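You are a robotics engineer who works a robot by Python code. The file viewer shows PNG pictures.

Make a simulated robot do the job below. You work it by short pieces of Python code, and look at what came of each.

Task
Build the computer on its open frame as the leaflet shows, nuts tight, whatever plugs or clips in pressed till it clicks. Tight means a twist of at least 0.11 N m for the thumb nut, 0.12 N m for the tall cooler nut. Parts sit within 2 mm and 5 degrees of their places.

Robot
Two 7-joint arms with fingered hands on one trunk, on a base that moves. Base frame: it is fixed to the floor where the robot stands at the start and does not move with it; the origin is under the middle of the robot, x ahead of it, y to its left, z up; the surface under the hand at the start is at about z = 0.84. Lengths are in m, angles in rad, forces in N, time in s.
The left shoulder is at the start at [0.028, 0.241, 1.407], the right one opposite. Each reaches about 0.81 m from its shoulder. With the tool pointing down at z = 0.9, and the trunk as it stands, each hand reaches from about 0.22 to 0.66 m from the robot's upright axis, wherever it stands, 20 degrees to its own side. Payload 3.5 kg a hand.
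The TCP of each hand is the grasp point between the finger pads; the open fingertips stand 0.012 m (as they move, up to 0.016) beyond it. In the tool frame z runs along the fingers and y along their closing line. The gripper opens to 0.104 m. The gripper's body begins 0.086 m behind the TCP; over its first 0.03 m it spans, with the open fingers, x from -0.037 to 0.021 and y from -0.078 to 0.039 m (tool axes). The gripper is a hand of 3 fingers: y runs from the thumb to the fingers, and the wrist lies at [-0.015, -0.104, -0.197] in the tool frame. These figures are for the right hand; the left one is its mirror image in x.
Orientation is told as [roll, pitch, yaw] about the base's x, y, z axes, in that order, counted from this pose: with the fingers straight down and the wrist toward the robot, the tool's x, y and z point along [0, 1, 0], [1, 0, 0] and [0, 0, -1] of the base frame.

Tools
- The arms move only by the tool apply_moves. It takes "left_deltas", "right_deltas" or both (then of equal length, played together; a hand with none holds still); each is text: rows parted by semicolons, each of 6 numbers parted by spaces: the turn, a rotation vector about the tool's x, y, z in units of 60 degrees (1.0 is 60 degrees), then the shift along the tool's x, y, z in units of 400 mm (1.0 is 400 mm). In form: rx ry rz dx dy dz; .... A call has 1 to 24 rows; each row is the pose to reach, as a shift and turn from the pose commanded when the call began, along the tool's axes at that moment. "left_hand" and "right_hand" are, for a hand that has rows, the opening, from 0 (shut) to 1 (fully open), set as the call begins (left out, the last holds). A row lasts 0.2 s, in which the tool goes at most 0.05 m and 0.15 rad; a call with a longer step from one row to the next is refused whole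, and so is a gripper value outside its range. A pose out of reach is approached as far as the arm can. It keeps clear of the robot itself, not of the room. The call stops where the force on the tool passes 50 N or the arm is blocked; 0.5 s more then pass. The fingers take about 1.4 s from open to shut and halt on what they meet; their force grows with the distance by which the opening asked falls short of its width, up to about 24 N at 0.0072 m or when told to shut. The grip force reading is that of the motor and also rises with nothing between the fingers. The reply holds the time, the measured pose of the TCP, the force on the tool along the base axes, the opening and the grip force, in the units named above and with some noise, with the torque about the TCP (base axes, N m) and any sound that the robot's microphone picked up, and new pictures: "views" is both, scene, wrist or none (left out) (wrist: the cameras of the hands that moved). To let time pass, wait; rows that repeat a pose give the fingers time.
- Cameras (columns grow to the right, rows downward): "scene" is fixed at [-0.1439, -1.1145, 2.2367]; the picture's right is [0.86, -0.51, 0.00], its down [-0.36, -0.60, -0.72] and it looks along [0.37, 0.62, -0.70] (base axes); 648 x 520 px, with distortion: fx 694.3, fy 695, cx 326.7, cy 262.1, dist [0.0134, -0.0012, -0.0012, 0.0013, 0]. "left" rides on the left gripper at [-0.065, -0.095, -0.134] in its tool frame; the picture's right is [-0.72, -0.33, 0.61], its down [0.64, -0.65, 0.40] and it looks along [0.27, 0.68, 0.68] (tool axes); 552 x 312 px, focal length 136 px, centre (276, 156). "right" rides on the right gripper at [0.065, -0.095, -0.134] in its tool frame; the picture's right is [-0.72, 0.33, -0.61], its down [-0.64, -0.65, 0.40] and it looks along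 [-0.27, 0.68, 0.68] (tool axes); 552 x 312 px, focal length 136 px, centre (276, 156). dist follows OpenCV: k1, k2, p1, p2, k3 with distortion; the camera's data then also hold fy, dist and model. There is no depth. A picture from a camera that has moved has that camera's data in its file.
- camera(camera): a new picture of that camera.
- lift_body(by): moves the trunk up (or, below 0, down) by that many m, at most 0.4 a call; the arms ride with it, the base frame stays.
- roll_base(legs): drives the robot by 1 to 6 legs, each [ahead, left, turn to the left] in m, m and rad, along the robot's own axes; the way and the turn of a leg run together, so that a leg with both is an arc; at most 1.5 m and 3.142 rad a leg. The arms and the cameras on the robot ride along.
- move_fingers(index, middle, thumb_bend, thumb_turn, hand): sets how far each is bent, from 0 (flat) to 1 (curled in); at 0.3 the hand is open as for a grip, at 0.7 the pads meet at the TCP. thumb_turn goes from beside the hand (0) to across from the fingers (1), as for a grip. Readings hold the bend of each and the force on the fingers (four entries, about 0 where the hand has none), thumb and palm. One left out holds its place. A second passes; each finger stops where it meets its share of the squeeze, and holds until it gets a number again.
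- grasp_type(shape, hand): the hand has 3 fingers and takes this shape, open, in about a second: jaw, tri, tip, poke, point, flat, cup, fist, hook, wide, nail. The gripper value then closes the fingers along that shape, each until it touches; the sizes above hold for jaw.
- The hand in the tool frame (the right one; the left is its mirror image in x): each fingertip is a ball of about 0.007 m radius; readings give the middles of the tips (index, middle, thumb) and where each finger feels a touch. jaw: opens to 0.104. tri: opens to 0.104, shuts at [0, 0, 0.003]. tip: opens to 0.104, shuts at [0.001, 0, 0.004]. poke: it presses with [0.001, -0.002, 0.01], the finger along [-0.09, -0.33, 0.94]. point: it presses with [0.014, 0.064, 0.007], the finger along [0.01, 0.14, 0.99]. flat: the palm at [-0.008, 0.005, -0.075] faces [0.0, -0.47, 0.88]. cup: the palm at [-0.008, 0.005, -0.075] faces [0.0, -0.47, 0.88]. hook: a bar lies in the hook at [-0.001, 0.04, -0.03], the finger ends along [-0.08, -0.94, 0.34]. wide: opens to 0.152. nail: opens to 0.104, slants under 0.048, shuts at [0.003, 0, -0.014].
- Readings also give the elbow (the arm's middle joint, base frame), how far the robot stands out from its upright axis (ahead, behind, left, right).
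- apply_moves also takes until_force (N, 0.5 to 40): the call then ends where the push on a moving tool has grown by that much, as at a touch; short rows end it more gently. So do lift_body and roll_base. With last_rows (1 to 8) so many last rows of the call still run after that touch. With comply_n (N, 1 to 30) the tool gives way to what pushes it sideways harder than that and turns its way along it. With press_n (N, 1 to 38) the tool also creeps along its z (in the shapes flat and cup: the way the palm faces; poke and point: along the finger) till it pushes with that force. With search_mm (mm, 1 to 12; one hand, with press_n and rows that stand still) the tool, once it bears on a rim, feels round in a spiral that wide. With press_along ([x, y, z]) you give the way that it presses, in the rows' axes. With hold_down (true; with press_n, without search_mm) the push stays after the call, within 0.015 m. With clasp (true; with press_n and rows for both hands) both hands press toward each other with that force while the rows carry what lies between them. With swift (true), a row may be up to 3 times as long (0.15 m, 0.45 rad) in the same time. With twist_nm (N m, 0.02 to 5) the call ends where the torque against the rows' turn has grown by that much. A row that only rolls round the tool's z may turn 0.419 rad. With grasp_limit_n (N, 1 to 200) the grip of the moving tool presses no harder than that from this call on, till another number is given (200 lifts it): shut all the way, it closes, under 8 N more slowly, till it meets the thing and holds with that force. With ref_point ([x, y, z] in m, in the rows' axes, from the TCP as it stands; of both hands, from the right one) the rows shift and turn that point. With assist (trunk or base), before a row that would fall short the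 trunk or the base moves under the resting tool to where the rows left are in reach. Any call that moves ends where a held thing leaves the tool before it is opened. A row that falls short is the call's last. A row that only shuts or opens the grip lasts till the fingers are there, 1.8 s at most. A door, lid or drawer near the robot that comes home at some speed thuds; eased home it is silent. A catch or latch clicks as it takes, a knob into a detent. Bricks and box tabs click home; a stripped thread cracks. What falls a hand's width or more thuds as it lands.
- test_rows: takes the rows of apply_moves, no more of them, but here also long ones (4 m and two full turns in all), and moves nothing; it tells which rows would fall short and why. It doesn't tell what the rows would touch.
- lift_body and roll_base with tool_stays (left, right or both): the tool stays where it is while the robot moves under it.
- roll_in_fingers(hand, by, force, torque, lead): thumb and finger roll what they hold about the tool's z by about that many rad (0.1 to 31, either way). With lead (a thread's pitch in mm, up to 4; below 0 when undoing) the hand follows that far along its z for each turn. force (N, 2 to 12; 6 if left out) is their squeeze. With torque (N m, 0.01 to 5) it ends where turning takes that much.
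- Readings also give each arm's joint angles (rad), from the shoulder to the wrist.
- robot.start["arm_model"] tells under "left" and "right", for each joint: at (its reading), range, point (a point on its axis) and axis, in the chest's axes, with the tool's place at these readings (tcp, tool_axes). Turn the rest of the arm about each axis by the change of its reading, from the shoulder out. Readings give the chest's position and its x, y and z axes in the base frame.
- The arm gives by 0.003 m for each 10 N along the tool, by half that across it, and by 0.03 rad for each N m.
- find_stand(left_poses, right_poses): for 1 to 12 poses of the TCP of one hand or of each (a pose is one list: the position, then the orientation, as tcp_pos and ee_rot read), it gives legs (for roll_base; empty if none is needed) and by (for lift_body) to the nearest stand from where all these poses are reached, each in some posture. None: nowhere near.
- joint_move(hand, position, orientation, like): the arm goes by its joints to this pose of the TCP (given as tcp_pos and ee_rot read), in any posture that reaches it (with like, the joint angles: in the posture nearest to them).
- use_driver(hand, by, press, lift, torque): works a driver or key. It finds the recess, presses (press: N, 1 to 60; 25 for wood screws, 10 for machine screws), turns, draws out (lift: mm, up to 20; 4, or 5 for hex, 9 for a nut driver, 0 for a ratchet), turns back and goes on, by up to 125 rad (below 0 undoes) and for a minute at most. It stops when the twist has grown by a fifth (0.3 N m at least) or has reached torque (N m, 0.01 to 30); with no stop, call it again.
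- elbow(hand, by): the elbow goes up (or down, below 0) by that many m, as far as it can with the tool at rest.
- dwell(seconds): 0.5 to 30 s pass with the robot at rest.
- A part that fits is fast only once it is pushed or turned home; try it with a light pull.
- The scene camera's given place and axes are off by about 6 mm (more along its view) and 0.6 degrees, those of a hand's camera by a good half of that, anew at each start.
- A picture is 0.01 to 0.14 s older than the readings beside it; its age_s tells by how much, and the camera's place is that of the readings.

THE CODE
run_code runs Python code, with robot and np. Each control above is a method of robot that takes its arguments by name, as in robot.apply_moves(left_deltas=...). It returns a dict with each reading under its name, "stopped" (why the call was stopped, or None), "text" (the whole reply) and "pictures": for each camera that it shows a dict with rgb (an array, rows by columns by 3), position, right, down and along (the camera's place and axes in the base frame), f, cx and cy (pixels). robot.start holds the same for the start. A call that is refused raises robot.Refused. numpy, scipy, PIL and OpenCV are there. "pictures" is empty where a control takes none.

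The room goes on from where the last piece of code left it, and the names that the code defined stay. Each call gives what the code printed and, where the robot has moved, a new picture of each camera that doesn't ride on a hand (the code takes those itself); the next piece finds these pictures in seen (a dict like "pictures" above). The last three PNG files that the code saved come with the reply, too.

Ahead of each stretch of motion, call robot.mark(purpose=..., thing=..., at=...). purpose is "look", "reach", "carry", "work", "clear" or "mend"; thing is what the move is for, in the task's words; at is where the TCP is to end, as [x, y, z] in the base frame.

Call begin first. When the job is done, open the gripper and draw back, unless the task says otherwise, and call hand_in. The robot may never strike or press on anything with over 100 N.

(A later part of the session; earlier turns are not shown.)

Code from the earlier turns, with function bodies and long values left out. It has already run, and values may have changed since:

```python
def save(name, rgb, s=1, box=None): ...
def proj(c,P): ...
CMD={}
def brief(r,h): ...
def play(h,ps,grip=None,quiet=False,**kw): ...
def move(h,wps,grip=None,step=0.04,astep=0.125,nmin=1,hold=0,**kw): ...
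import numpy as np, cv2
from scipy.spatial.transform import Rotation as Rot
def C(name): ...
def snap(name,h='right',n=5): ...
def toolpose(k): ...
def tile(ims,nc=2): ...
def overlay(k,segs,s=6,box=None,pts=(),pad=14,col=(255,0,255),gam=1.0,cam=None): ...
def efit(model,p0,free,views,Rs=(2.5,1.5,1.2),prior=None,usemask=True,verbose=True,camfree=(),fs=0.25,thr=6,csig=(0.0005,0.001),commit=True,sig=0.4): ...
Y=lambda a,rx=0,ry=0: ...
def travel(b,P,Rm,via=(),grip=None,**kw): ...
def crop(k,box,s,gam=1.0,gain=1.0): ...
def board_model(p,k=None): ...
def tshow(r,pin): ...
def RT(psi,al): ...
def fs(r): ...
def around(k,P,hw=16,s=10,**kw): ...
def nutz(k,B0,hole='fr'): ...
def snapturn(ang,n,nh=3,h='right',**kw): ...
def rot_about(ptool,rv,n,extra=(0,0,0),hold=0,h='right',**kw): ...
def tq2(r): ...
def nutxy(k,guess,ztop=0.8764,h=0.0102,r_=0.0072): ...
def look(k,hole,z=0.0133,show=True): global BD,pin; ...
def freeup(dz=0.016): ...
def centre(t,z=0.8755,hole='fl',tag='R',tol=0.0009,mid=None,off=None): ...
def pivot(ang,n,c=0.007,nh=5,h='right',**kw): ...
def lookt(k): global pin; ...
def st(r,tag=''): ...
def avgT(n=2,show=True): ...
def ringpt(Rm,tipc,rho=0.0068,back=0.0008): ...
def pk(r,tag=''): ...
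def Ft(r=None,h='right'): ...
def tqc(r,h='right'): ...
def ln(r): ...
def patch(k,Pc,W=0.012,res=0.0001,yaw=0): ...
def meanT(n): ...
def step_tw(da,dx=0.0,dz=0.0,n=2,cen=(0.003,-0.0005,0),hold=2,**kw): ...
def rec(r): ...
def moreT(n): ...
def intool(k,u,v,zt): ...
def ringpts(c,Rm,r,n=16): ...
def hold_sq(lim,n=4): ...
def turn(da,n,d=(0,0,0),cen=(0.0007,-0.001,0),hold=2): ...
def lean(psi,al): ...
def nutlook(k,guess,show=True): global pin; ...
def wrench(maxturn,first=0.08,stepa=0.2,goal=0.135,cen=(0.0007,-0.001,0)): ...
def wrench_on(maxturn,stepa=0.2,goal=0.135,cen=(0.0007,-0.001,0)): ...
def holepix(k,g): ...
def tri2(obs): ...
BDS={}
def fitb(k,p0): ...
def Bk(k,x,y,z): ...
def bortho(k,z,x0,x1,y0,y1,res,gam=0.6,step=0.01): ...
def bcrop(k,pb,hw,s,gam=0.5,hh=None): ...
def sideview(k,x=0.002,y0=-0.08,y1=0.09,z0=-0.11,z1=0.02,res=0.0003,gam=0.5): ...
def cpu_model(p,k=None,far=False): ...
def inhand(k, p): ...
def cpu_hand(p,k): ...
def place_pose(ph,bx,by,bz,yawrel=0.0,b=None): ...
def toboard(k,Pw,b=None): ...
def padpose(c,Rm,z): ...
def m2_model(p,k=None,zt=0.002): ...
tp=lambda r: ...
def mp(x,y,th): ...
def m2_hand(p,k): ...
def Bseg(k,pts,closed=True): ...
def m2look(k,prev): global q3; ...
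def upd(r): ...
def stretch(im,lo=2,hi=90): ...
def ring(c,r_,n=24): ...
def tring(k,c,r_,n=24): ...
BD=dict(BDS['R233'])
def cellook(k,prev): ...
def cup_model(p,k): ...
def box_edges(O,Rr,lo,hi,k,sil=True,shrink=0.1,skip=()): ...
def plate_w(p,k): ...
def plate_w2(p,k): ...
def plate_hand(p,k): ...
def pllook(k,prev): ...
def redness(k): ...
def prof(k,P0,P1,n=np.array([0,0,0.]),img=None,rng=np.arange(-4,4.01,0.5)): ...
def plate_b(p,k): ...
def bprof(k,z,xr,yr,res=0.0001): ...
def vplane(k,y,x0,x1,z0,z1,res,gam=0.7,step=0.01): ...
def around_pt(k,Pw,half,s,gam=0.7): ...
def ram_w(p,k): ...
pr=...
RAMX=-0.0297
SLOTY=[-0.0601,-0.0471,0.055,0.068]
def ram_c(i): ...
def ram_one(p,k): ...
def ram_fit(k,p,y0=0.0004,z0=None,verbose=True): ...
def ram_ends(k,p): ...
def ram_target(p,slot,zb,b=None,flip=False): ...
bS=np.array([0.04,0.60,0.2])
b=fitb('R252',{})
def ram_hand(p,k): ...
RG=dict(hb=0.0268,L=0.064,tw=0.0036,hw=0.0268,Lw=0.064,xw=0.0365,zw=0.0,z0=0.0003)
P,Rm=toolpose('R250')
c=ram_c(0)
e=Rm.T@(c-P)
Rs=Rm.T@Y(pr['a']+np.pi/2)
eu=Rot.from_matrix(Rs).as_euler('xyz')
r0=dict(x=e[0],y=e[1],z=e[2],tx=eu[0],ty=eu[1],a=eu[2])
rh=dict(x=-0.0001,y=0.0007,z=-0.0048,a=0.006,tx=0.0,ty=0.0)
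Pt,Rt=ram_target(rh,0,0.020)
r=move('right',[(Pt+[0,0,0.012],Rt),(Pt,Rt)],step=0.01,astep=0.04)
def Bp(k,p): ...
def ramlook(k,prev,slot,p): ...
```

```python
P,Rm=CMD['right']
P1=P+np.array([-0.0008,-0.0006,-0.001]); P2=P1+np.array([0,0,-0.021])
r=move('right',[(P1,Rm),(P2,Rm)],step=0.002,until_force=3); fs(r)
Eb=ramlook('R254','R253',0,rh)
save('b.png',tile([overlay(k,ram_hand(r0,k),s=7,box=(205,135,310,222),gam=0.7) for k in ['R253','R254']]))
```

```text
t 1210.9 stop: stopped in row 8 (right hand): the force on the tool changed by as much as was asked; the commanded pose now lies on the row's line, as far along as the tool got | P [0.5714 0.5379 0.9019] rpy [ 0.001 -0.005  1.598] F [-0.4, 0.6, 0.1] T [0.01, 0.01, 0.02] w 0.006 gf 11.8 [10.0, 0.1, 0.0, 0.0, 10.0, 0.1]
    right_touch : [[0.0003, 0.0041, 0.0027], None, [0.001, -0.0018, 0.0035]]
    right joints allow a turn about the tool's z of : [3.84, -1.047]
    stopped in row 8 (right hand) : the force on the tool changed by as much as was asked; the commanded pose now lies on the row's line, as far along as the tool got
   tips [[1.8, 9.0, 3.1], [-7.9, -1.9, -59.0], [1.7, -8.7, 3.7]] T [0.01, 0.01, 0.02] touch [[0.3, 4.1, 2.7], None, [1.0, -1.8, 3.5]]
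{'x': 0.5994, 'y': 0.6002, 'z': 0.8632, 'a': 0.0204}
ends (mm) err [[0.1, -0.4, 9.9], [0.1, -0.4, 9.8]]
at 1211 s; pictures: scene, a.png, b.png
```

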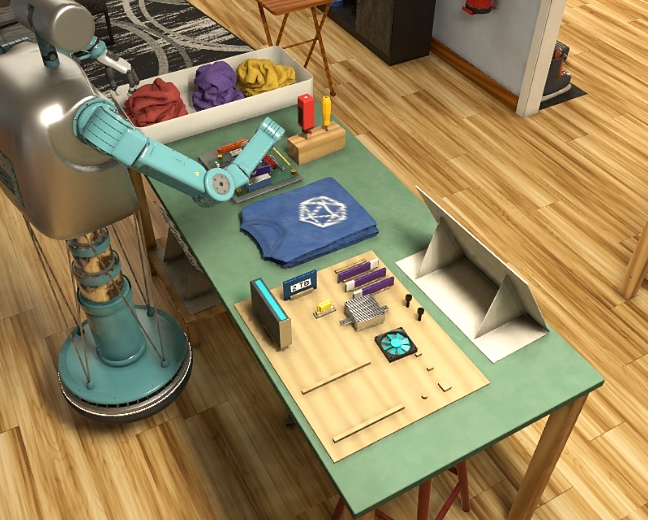

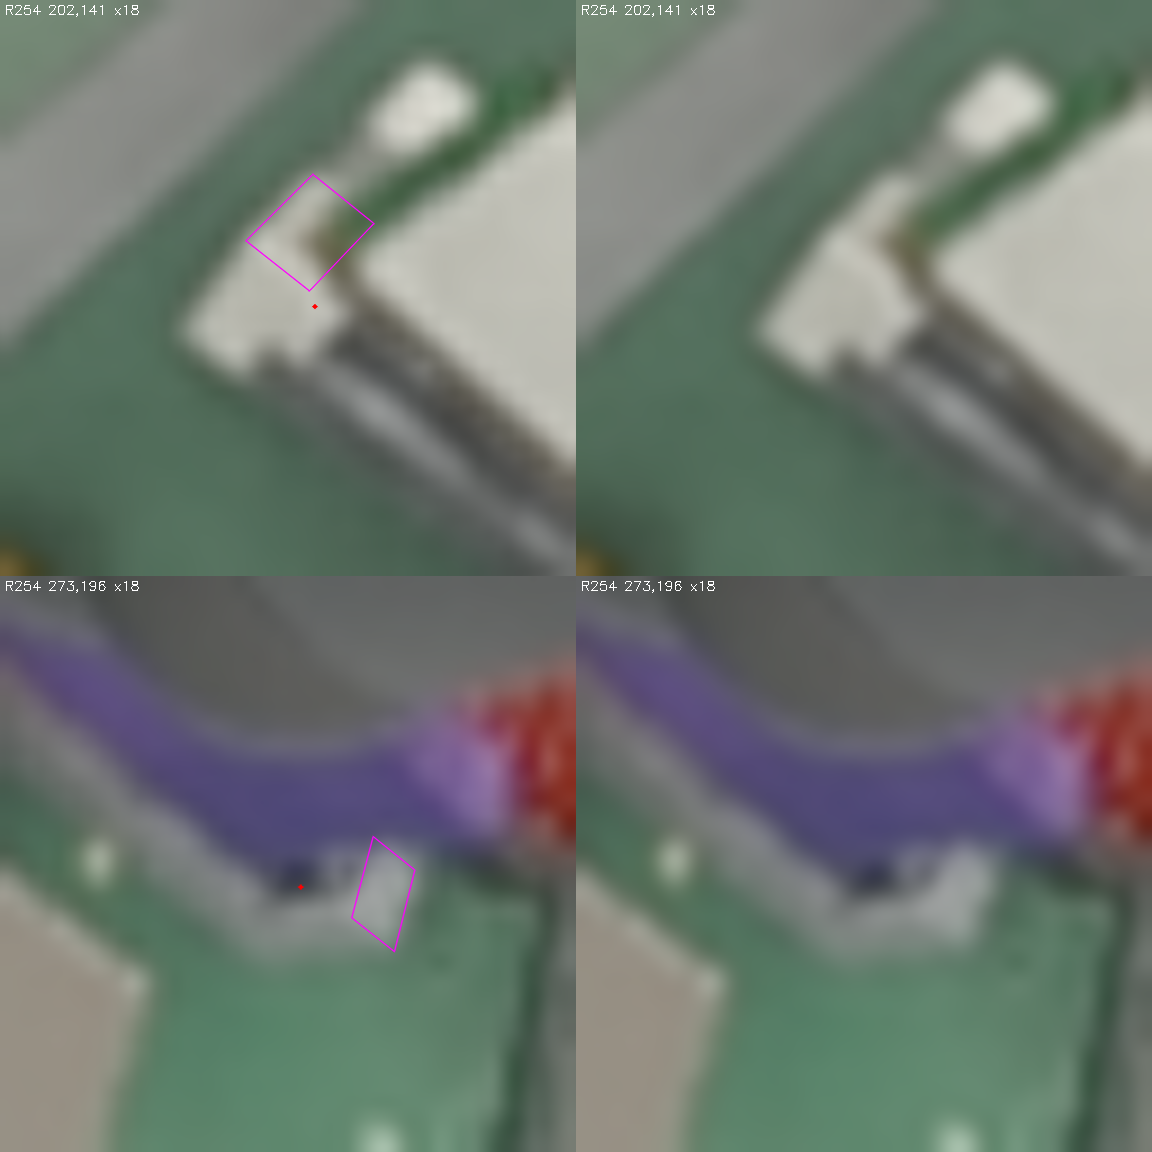

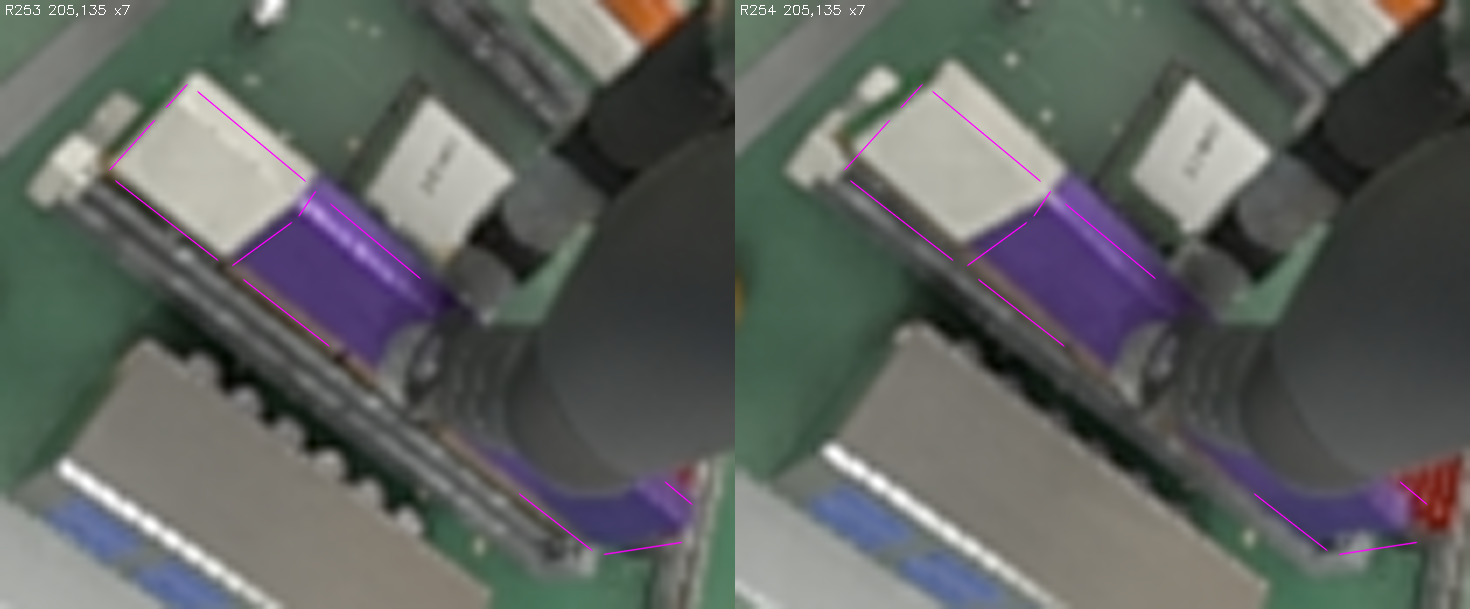

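```python
def ram_piv(p,k):
    # rotation about the pinch axis (tool y through (0.0008,.,0.003))
    piv=np.array([0.0008,0,0.003]); D=Rot.from_euler('y',p['ty']).as_matrix(); o=piv+D@(np.array([p['x'],p['y'],p['z']])-piv)
    q=dict(p); q.update(x=o[0],y=o[1],z=o[2]); return q
def rh_model(p,k): return ram_hand(ram_piv(p,k),k)
qa=efit(rh_model,dict(rh,ty=0.0),['x','z','ty'],['R253'],Rs=(2,1.5,1.2),usemask=False,verbose=2)
qb=efit(rh_model,dict(qa,ty=qa['ty']+0.11),['x','z','ty'],['R254'],Rs=(2,1.5,1.2),usemask=False,verbose=2)
for k,q in [('R253',qa),('R254',qb)]:
    E,O,Rr=ram_ends(k,ram_piv(q,k)); print(k,(np.array([toboard(k,e) for e in E])*1e3).round(1))
save('b.png',tile([overlay(k,rh_model(q,k),s=7,box=(205,135,310,222),gam=0.7) for k,q in [('R253',qa),('R254',qb)]]))
```

```text
n 60 med px 0.142 x=0.0004(0.1) z=-0.0056(0.2) ty=0.0106(4.2)
[('R253', 'tf', 8, 0.14), ('R253', 'tw', 10, 0.05), ('R253', 'bw', 9, -0.78), ('R253', 'bn', 7, -0.1), ('R253', 'te', 2, 0.04), ('R253', 'se', 4, -0.02), ('R253', 'b2', 6, 0.02), ('R253', 'fe', 5, 0.47), ('R253', 't2', 2, 0.05), ('R253', 'wp', 5, -0.18), ('R253', 'wt', 2, -0.27)]
n 58 med px 0.199 x=0.0003(0.2) z=-0.0058(0.2) ty=0.1003(4.2)
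[('R254', 'tf', 8, 0.3), ('R254', 'tw', 10, 0.03), ('R254', 'bw', 9, -0.63), ('R254', 'bn', 7, -0.06), ('R254', 'te', 2, -0.12), ('R254', 'se', 5, 0.18), ('R254', 'b2', 6, -0.18), ('R254', 'fe', 3, -0.6), ('R254', 't2', 2, 0.16), ('R254', 'wp', 5, -0.35), ('R254', 'wt', 1, 0.09)]
R253 [[-96.  -59.5  21. ]
 [ 37.  -59.4  19.4]]
R254 [[-98.7 -60.6  17.6]
 [ 33.6 -60.5   4.2]]
at 1211 s; pictures: b.png
```

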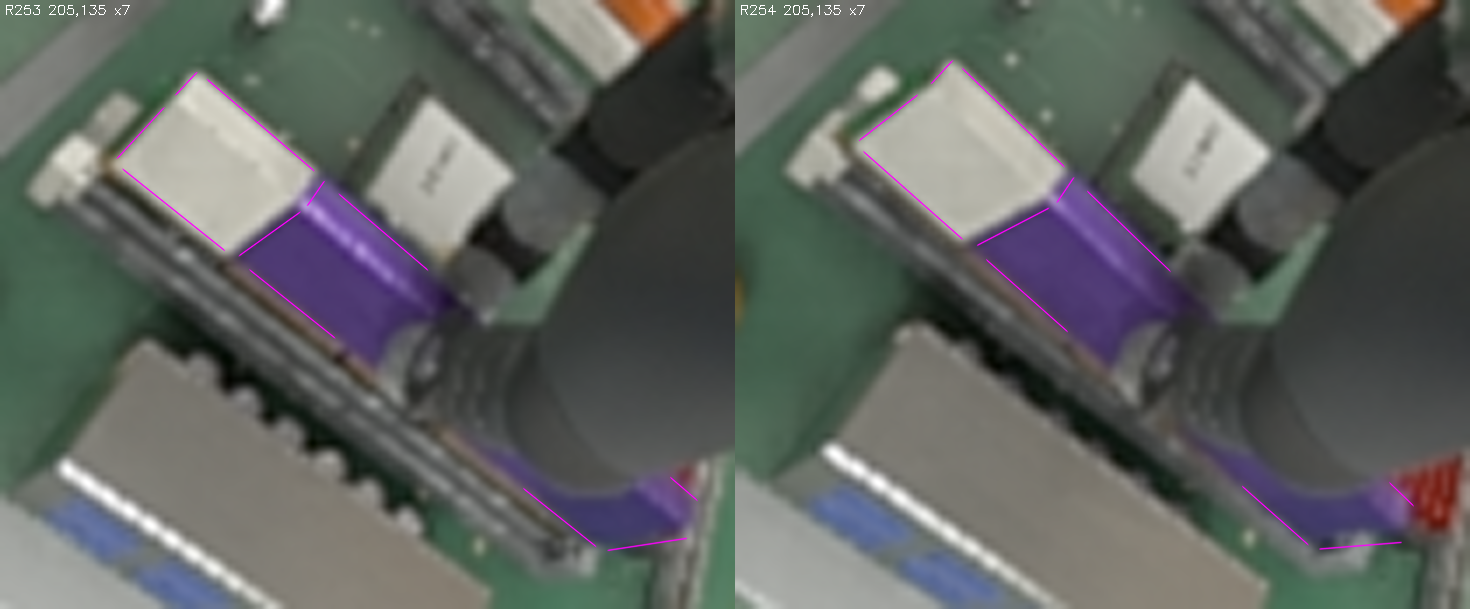

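```python
P,Rm=CMD['right']; ex=np.array([np.cos(BD['a']),np.sin(BD['a']),0])
r=move('right',[(P+ex*0.003+[0,0.0003,0],Rm)],step=0.0015,hold=1,until_force=4); fs(r)
r=move('right',[(P+ex*0.0027+[0,0.0003,-0.0015],Rm),(P+ex*0.0008+[0,0.0003,-0.0065],Rm),(P+ex*0.0006+[0,0.0003,-0.011],Rm)],step=0.0015,until_force=4); fs(r)
snap('R255'); b=fitb('R255',BDS['R254'])
qc=efit(rh_model,dict(qb,ty=0.03),['x','z','ty'],['R255'],Rs=(3,2,1.5,1.2),usemask=False,verbose=1)
E,O,Rr=ram_ends('R255',ram_piv(qc,'R255')); print((np.array([toboard('R255',e) for e in E])*1e3).round(1))
save('b.png',tile([overlay('R255',rh_model(qc,'R255'),s=7,box=(205,135,310,222),gam=0.7),crop('R255',(205,135,310,222),7,0.7)]))
```

```text
t 1211.8 stop: None | P [0.5748 0.5369 0.9012] rpy [ 0.003 -0.005  1.598] F [-1.1, 0.8, 0.1] T [0.04, 0.05, -0.01] w 0.006 gf 11.7 [10.2, 0.0, 0.0, 0.0, 10.0, 0.0]
    right_touch : [[0.0005, 0.0041, 0.003], None, [0.001, -0.0018, 0.0037]]
    right joints allow a turn about the tool's z of : [3.665, -0.873]
   tips [[1.8, 9.0, 3.1], [-7.9, -1.9, -59.0], [1.7, -8.7, 3.7]] T [0.04, 0.05, -0.01] touch [[0.5, 4.1, 3.0], None, [1.0, -1.8, 3.7]]
t 1213.1 stop: stopped in row 4 (right hand): the force on the tool changed by as much as was asked; the commanded pose now lies on the row's line, as far along as the tool got | P [0.5745 0.5371 0.9012] rpy [ 0.001 -0.005  1.598] F [-0.4, 0.9, 1.7] T [0.02, 0.07, 0.01] w 0.006 gf 12.3 [10.1, 0.0, 0.0, 0.0, 10.3, 0.0]
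    right_touch : [[0.0005, 0.0039, 0.0025], None, [0.001, -0.0034, 0.0027]]
    right joints allow a turn about the tool's z of : [3.665, -0.873]
    stopped in row 4 (right hand) : the force on the tool changed by as much as was asked; the commanded pose now lies on the row's line, as far along as the tool got
   tips [[1.8, 9.0, 3.1], [-7.9, -1.9, -59.0], [1.7, -8.7, 3.7]] T [0.02, 0.07, 0.01] touch [[0.5, 3.9, 2.5], None, [1.0, -3.4, 2.7]]
n 61 med px 0.172 x=0.0006(0.2) z=-0.0058(0.2) ty=0.0968(3.7)
[[-96.1 -60.7  16.9]
 [ 36.3 -60.6   3.9]]
at 1213 s; pictures: scene, b.png
```

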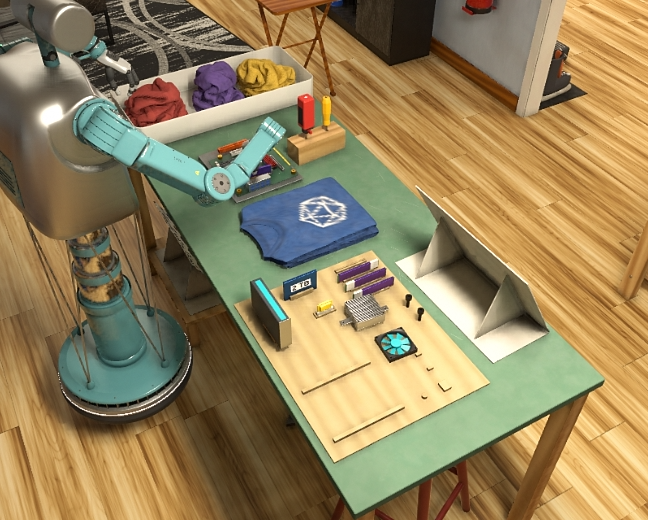

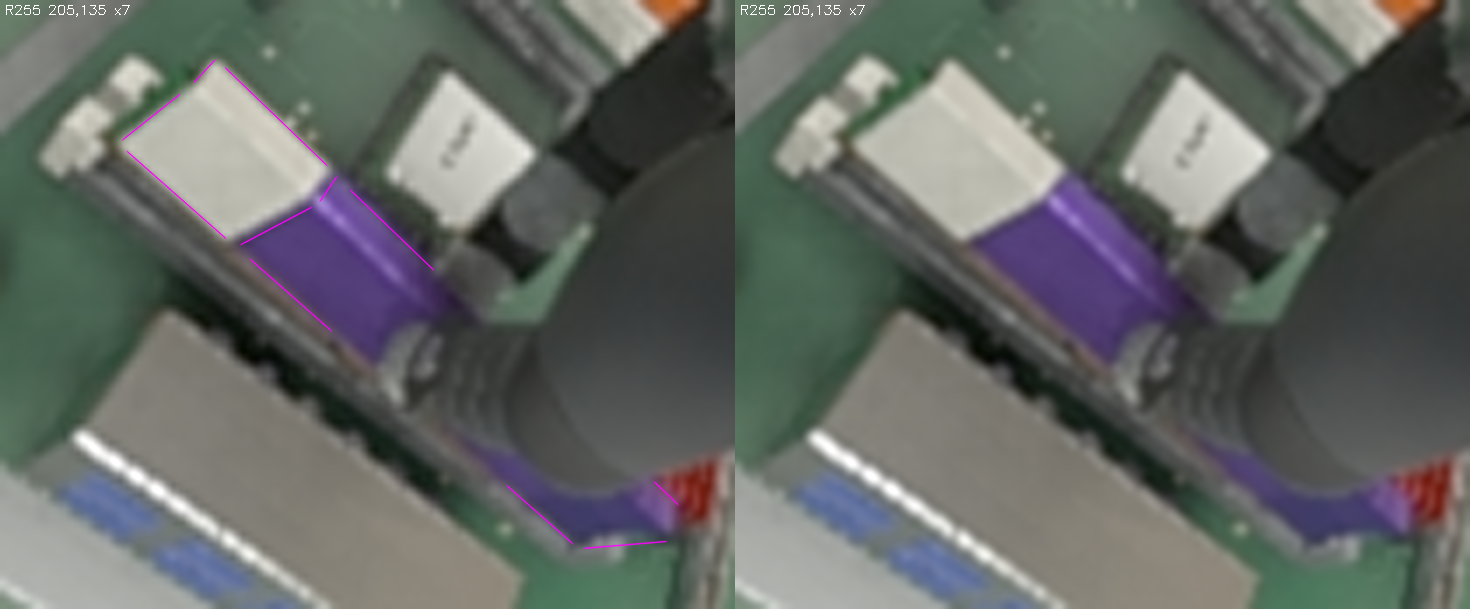

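```python
snap('R256',n=12); BDS['R256']=fitb('R256',BDS['R255'])
save('a.png',tile([bortho(k,0.0167,-0.108,-0.084,-0.072,-0.042,0.00005,gam=1.0,step=0.002)[:, :] for k in ['R253','R254','R256']],3))
```

```text
at 1213 s; pictures: a.png
```

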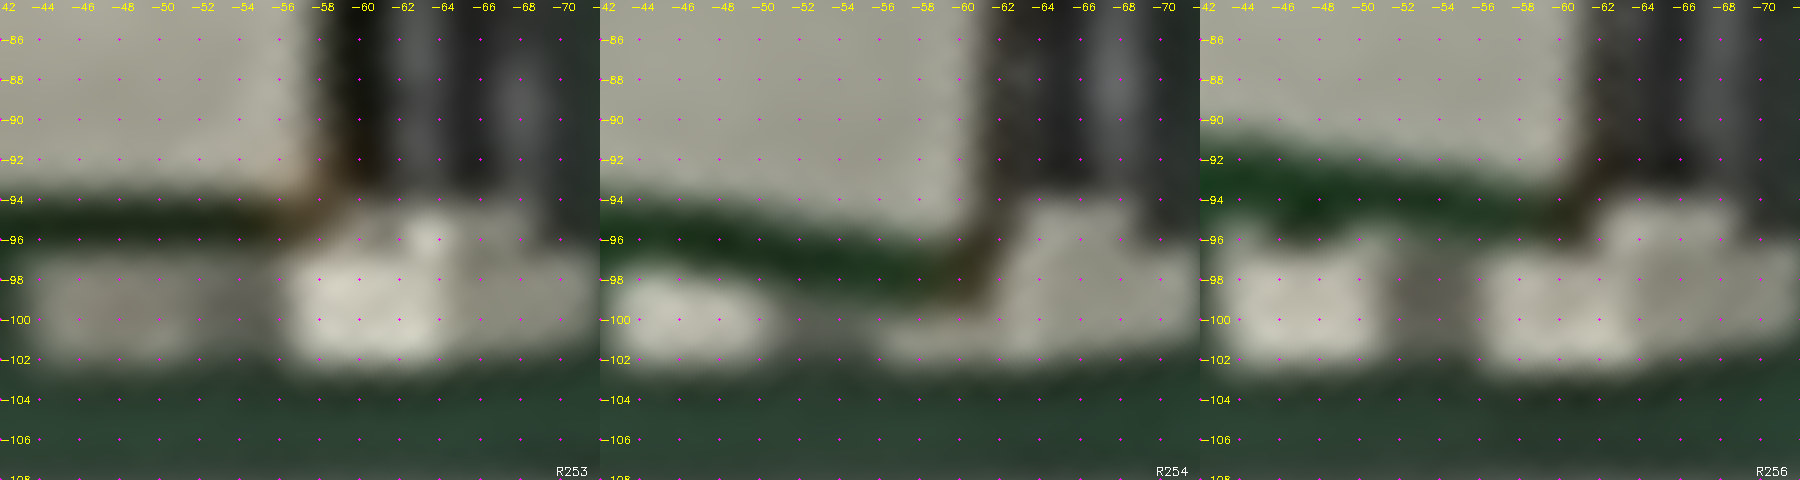

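```python
P,Rm=CMD['right']
d=ex*0.0012+np.array([0,0.0012,0])
r=play('right',[(P+d*t,Rm) for t in (0.5,1,1,1)],press_n=2.5); fs(r)
def ramfit(k,prev,q,ty=None):
    snap(k); b=fitb(k,BDS[prev])
    q=efit(rh_model,dict(q,ty=q['ty'] if ty is None else ty),['x','z','ty'],[k],Rs=(3,2,1.5,1.2),usemask=False,verbose=1)
    E,O,Rr=ram_ends(k,ram_piv(q,k)); print((np.array([toboard(k,e) for e in E])*1e3).round(1))
    save('b.png',tile([overlay(k,rh_model(q,k),s=7,box=(205,135,310,222),gam=0.7),crop(k,(205,135,310,222),7,0.7)])); return q
qc=ramfit('R257','R256',qc,0.07)
save('a.png',tile([bortho(k,0.0167,-0.108,-0.084,-0.072,-0.042,0.00005,gam=1.0,step=0.002)[:, :] for k in ['R256','R257']],2))
```

```text
t 1214.2 stop: None | P [0.5735 0.5381 0.9018] rpy [ 0.001 -0.005  1.598] F [-2.0, -2.5, 2.6] T [-0.01, 0.04, -0.02] w 0.006 gf 12.0 [9.5, 0.0, 0.1, 0.0, 11.5, 0.0]
    left_mean force : [0.16, 0.15, 0.01]
    right_mean force : [-1.69, -1.43, 2.0]
    right_touch : [[0.0008, 0.0041, 0.0034], None, [0.002, -0.0032, 0.0028]]
    right joints allow a turn about the tool's z of : [3.665, -0.873]
   tips [[1.8, 9.0, 3.1], [-7.9, -1.9, -59.0], [2.0, -8.5, 2.8]] T [-0.01, 0.04, -0.02] touch [[0.8, 4.1, 3.4], None, [2.0, -3.2, 2.8]]
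n 61 med px 0.159 x=0.0011(0.1) z=-0.0054(0.2) ty=0.1033(4.3)
[[-96.3 -60.3  17.3]
 [ 36.  -60.1   3.5]]
at 1214 s; pictures: scene, b.png, a.png
```

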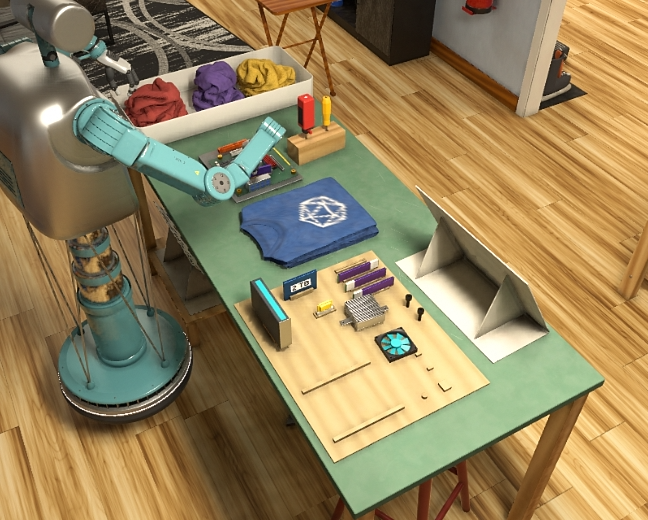

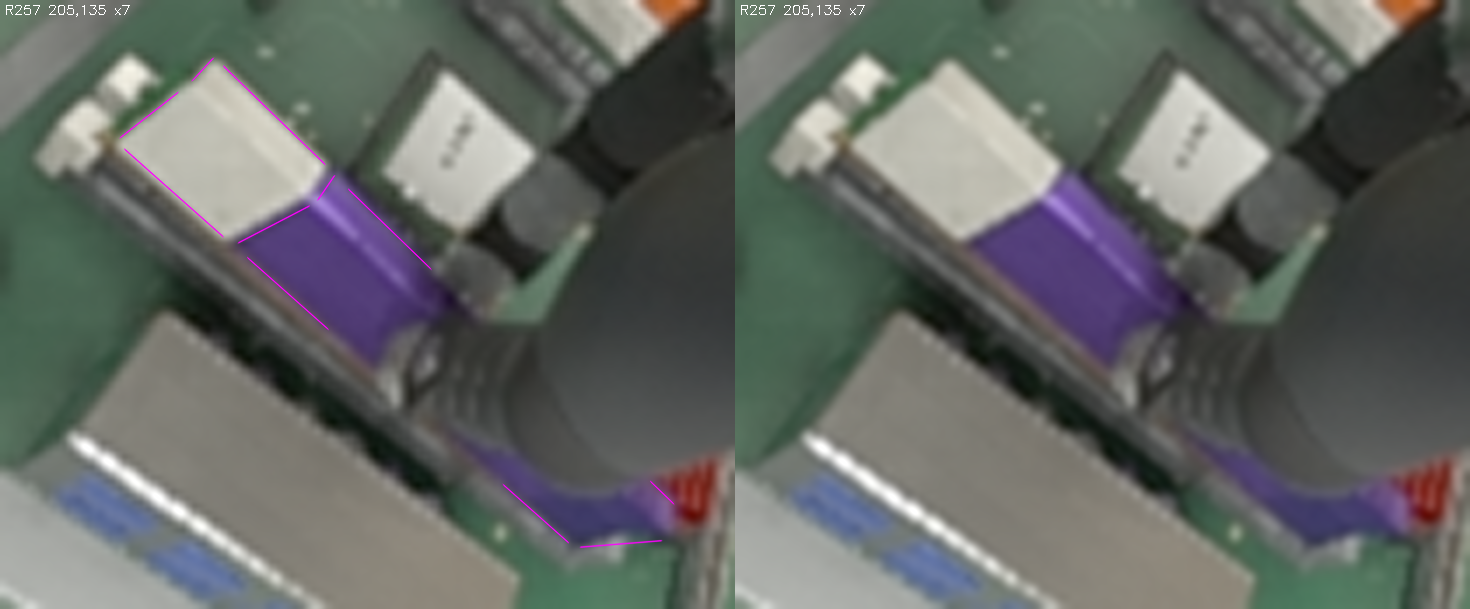

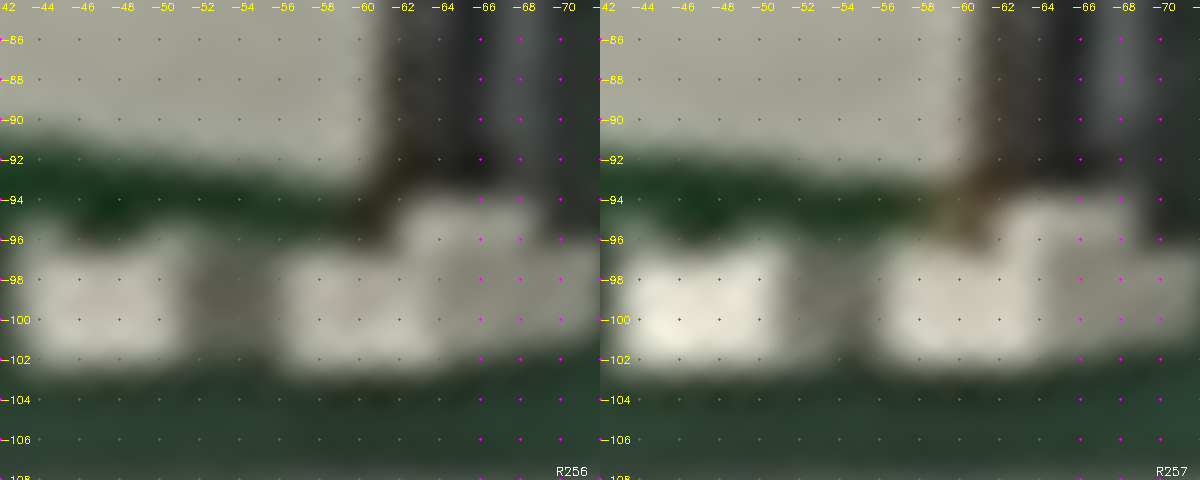

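```python
P,Rm=CMD['right']; ey=np.array([-ex[1],ex[0],0])
r=move('right',[(P+ex*-0.0006+ey*-0.001+[0,0,0.004],Rm)],step=0.004,quiet=True)
r=rot_about([0.069,0,0.0225],-0.08*Rm[:,1],3,hold=1); brief(r,'right')
qc=ramfit('R258','R257',qc)
save('a.png',tile([bortho(k,0.0167,-0.108,-0.084,-0.072,-0.042,0.00005,gam=1.0,step=0.002)[:, :] for k in ['R257','R258']],2))
```

```text
t 1216.2 stop: None | P [0.5721 0.5373 0.9106] rpy [-0.08   0.002  1.598] F [0.1, -0.7, 0.1] T [-0.04, 0.0, -0.02] w 0.0053 gf 12.0 [9.8, 0.1, 0.1, 0.0, 9.7, 0.0]
    right_touch : [[0.0008, 0.0038, 0.0024], None, [0.0001, -0.0035, 0.003]]
    right joints allow a turn about the tool's z of : [2.793, -1.92]
n 61 med px 0.154 x=0.0009(0.3) z=-0.0057(0.2) ty=0.0809(4.4)
[[-95.5 -60.8  19.1]
 [ 37.5 -60.7  18.8]]
at 1216 s; pictures: scene, b.png, a.png
```

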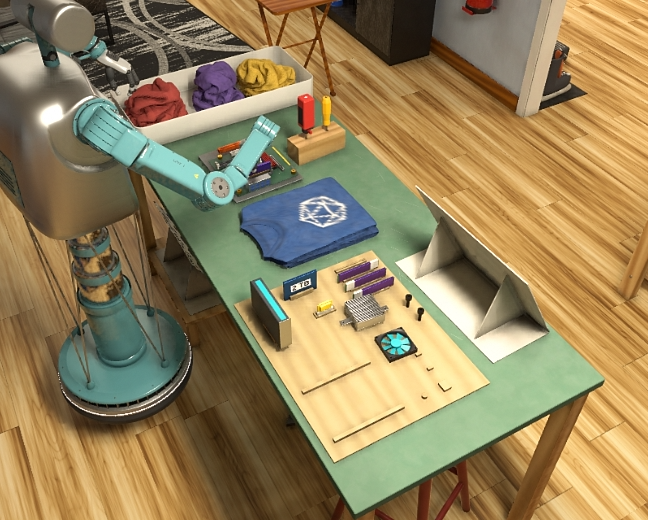

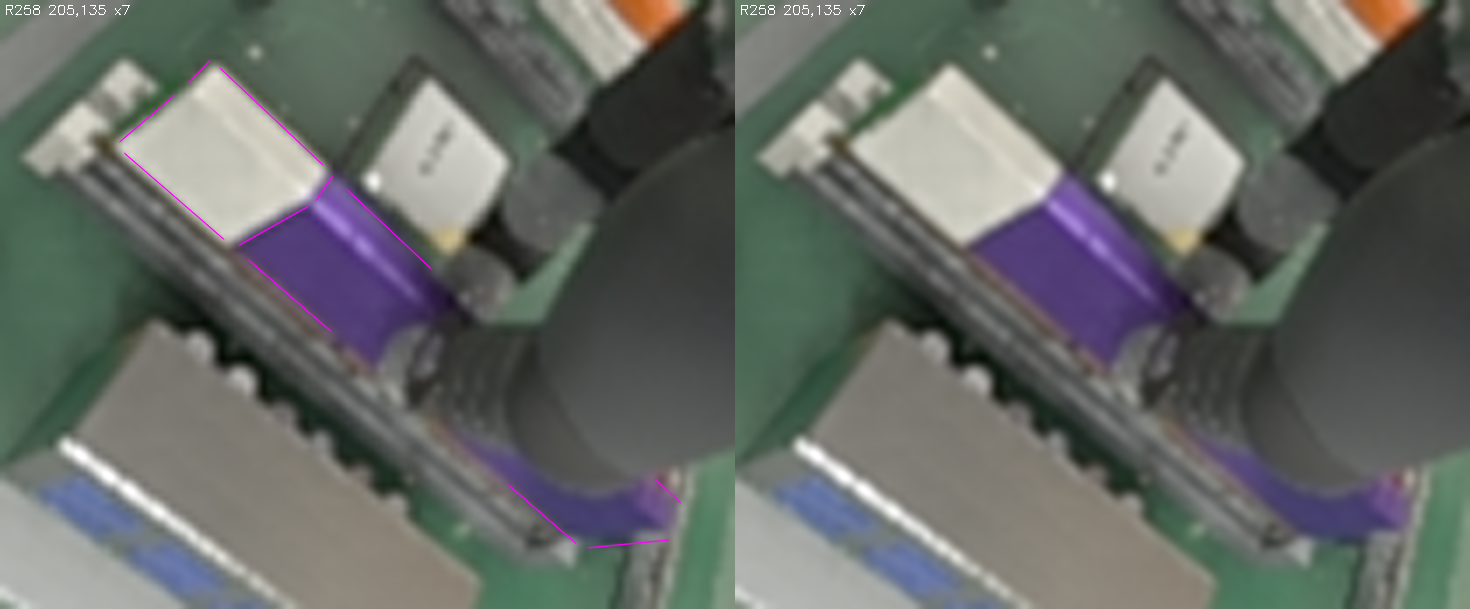

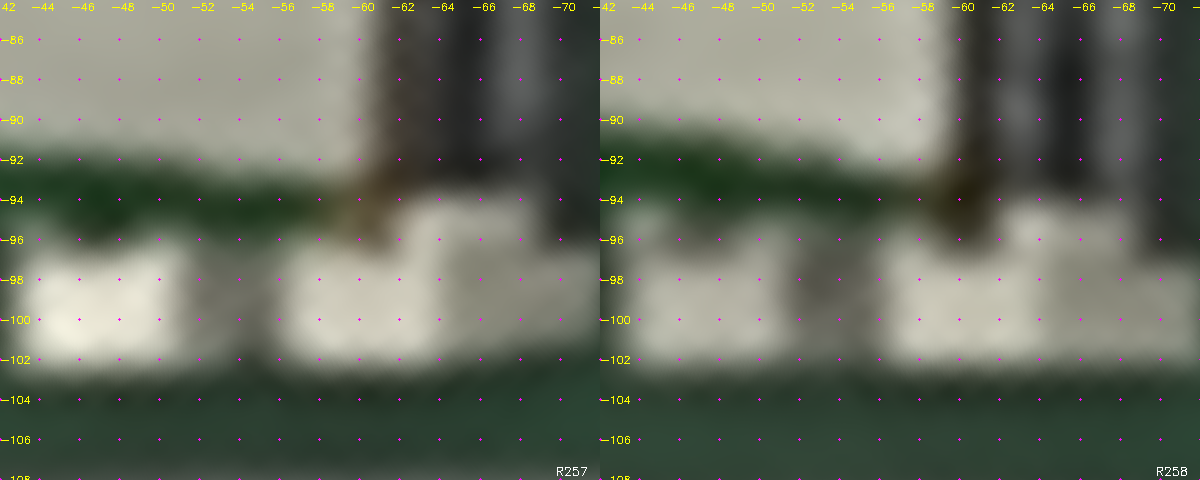

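```python
P,Rm=CMD['right']
r=move('right',[(P+ex*-0.0005+ey*0.0005+[0,0,-0.0005],Rm),(P+ex*-0.0005+ey*0.0005+[0,0,-0.005],Rm)],step=0.0015,hold=1); fs(r)
qc=ramfit('R259','R257',qc)
save('a.png',tile([bortho(k,0.0167,-0.108,-0.084,-0.072,-0.042,0.00005,gam=1.0,step=0.002)[:, :] for k in ['R258','R259']],2))
```

```text
t 1217.4 stop: None | P [0.571  0.5384 0.9049] rpy [-0.079  0.002  1.598] F [-3.5, -0.2, 0.9] T [0.0, 0.03, -0.02] w 0.0053 gf 11.9 [10.0, 0.1, 0.0, 0.0, 10.1, 0.0]
    right_touch : [[0.0004, 0.0039, 0.0027], None, [0.0006, -0.0025, 0.0029]]
    right joints allow a turn about the tool's z of : [2.618, -1.571]
   tips [[1.8, 9.0, 3.1], [-7.9, -1.9, -59.0], [1.4, -8.0, 3.2]] T [0.0, 0.03, -0.02] touch [[0.4, 3.9, 2.7], None, [0.6, -2.5, 2.9]]
n 60 med px 0.155 x=0.0009(0.1) z=-0.0060(0.2) ty=0.0463(5.1)
[[-95.9 -60.1  12.5]
 [ 37.  -59.9  16.9]]
at 1217 s; pictures: scene, b.png, a.png
```

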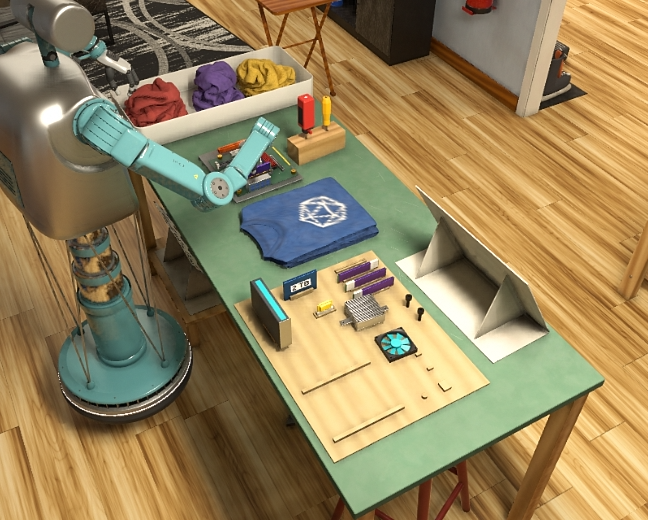

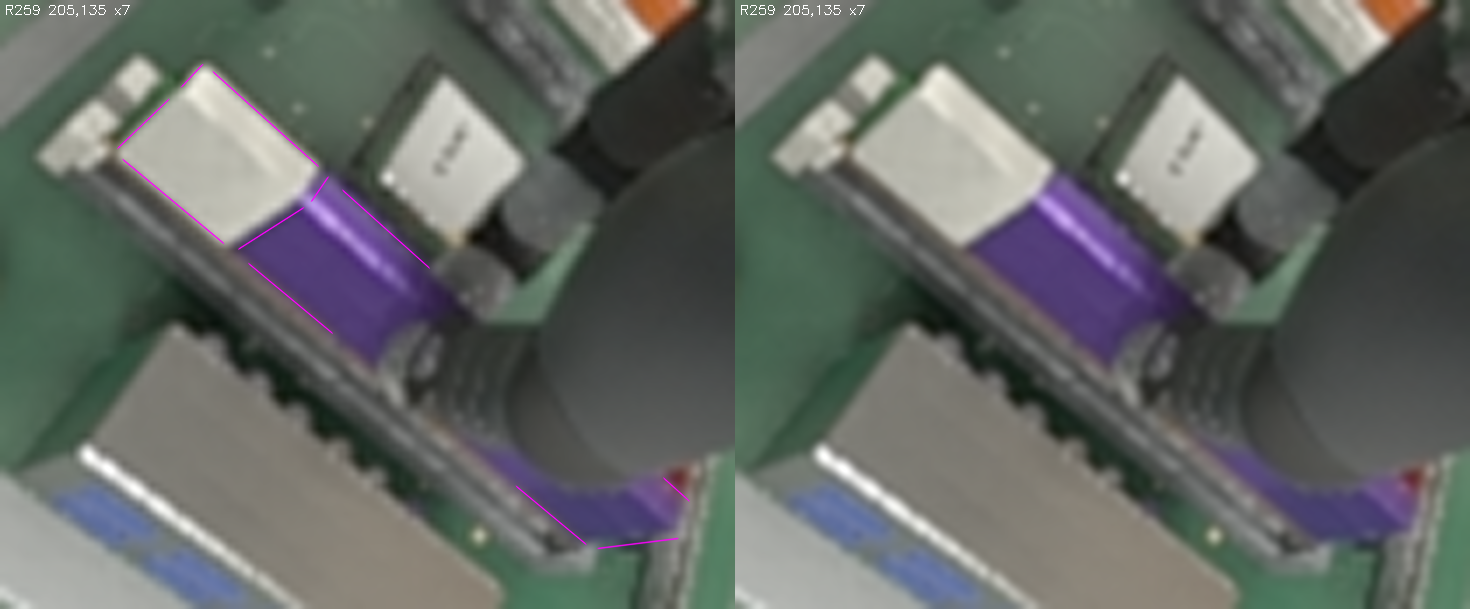

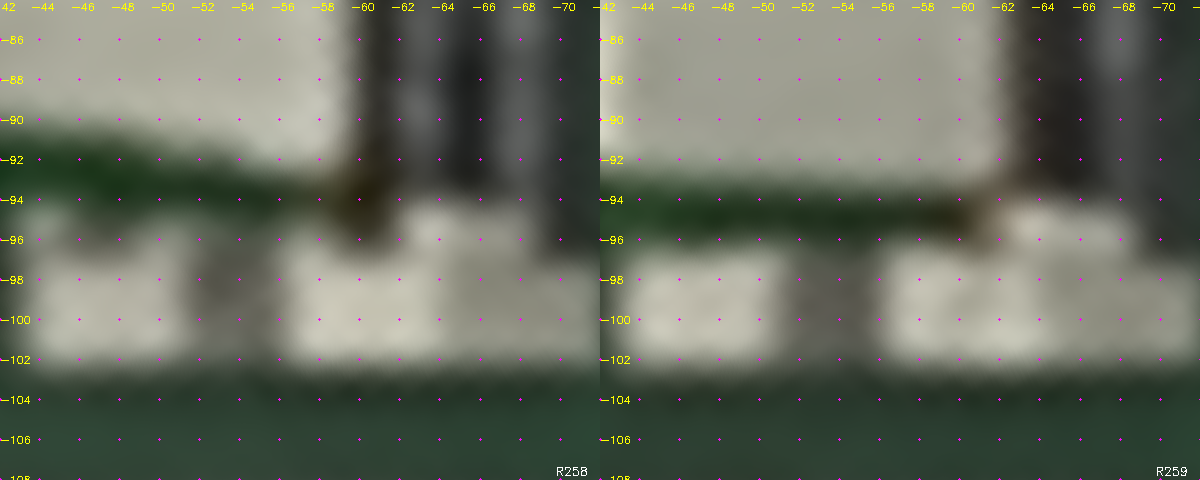

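```python
snap('R260',n=12); BDS['R260']=fitb('R260',BDS['R259'])
r=upd(robot.dwell(seconds=0.5)); print(r['right_mean force'],r['right_ft_torque'])
save('a.png',tile([bortho(k,0.0167,0.022,0.048,-0.072,-0.042,0.00005,gam=0.7,step=0.002)[:, :] for k in ['R257','R258','R260']],3))
```

```text
[-2.64, -0.35, 1.33] [0.01, 0.01, 0.03]
at 1218 s; pictures: scene, a.png
```

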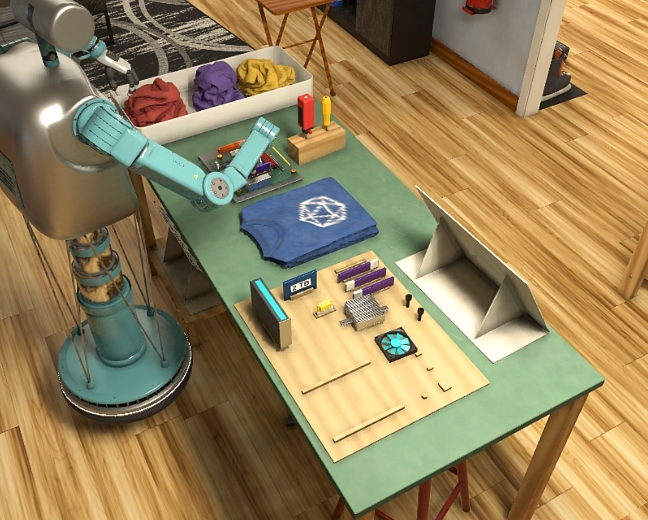

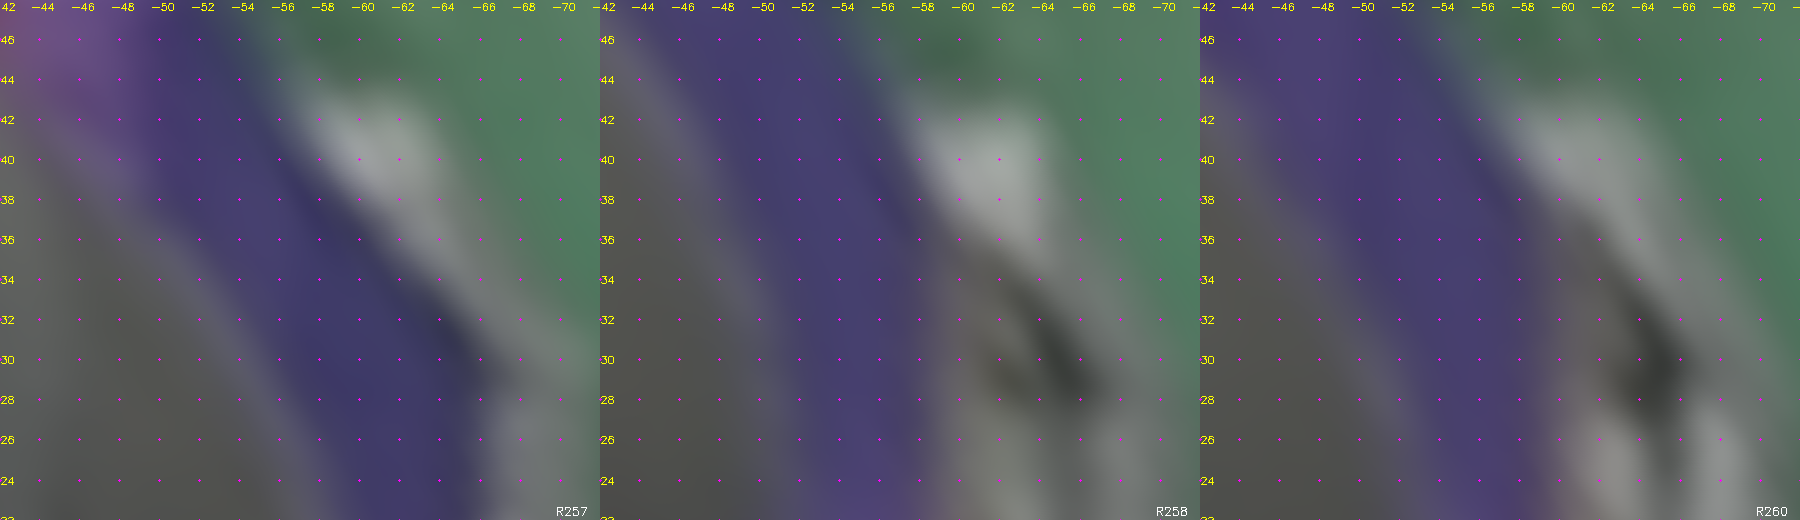

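```python
P,Rm=CMD['right']
r=move('right',[(P+ex*-0.002,Rm)],step=0.001,hold=2); print(r['right_mean force'])
r=move('right',[(P+ex*-0.002+[0,0,-0.014],Rm)],step=0.0015,until_force=4); fs(r)
qc=ramfit('R261','R259',qc)
```

```text
t 1218.7 stop: None | P [0.5717 0.5378 0.9039] rpy [-0.08   0.002  1.598] F [0.8, 0.0, 1.6] T [0.0, -0.05, -0.01] w 0.0053 gf 12.0 [9.9, 0.1, 0.0, 0.0, 10.1, 0.0]
    left_mean force : [0.09, -0.16, 0.03]
    right_mean force : [0.17, -0.04, 1.85]
    right_touch : [[0.0011, 0.0035, 0.0033], None, [0.0015, -0.0031, 0.0026]]
    right joints allow a turn about the tool's z of : [2.618, -1.92]
[0.17, -0.04, 1.85]
t 1220.7 stop: stopped in row 8 (right hand): the force on the tool changed by as much as was asked; the commanded pose now lies on the row's line, as far along as the tool got | P [0.5686 0.5393 0.8996] rpy [-0.08   0.002  1.598] F [0.3, 0.1, 1.7] T [0.01, 0.02, -0.02] w 0.0055 gf 11.7 [10.3, 0.1, 0.1, 0.0, 10.6, 0.1]
    right_touch : [[0.0009, 0.0062, 0.0024], None, [0.0005, -0.0013, 0.0026]]
    right joints allow a turn about the tool's z of : [2.618, -1.571]
    stopped in row 8 (right hand) : the force on the tool changed by as much as was asked; the commanded pose now lies on the row's line, as far along as the tool got
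   tips [[1.8, 9.0, 3.1], [-7.9, -1.9, -59.0], [1.4, -8.0, 3.2]] T [0.01, 0.02, -0.02] touch [[0.9, 6.2, 2.4], None, [0.5, -1.3, 2.6]]
n 60 med px 0.18 x=0.0021(0.2) z=-0.0061(0.2) ty=0.0119(4.2)
[[-97.7 -59.3   3.4]
 [ 35.  -59.1  12.3]]
at 1221 s; pictures: scene, b.png
```

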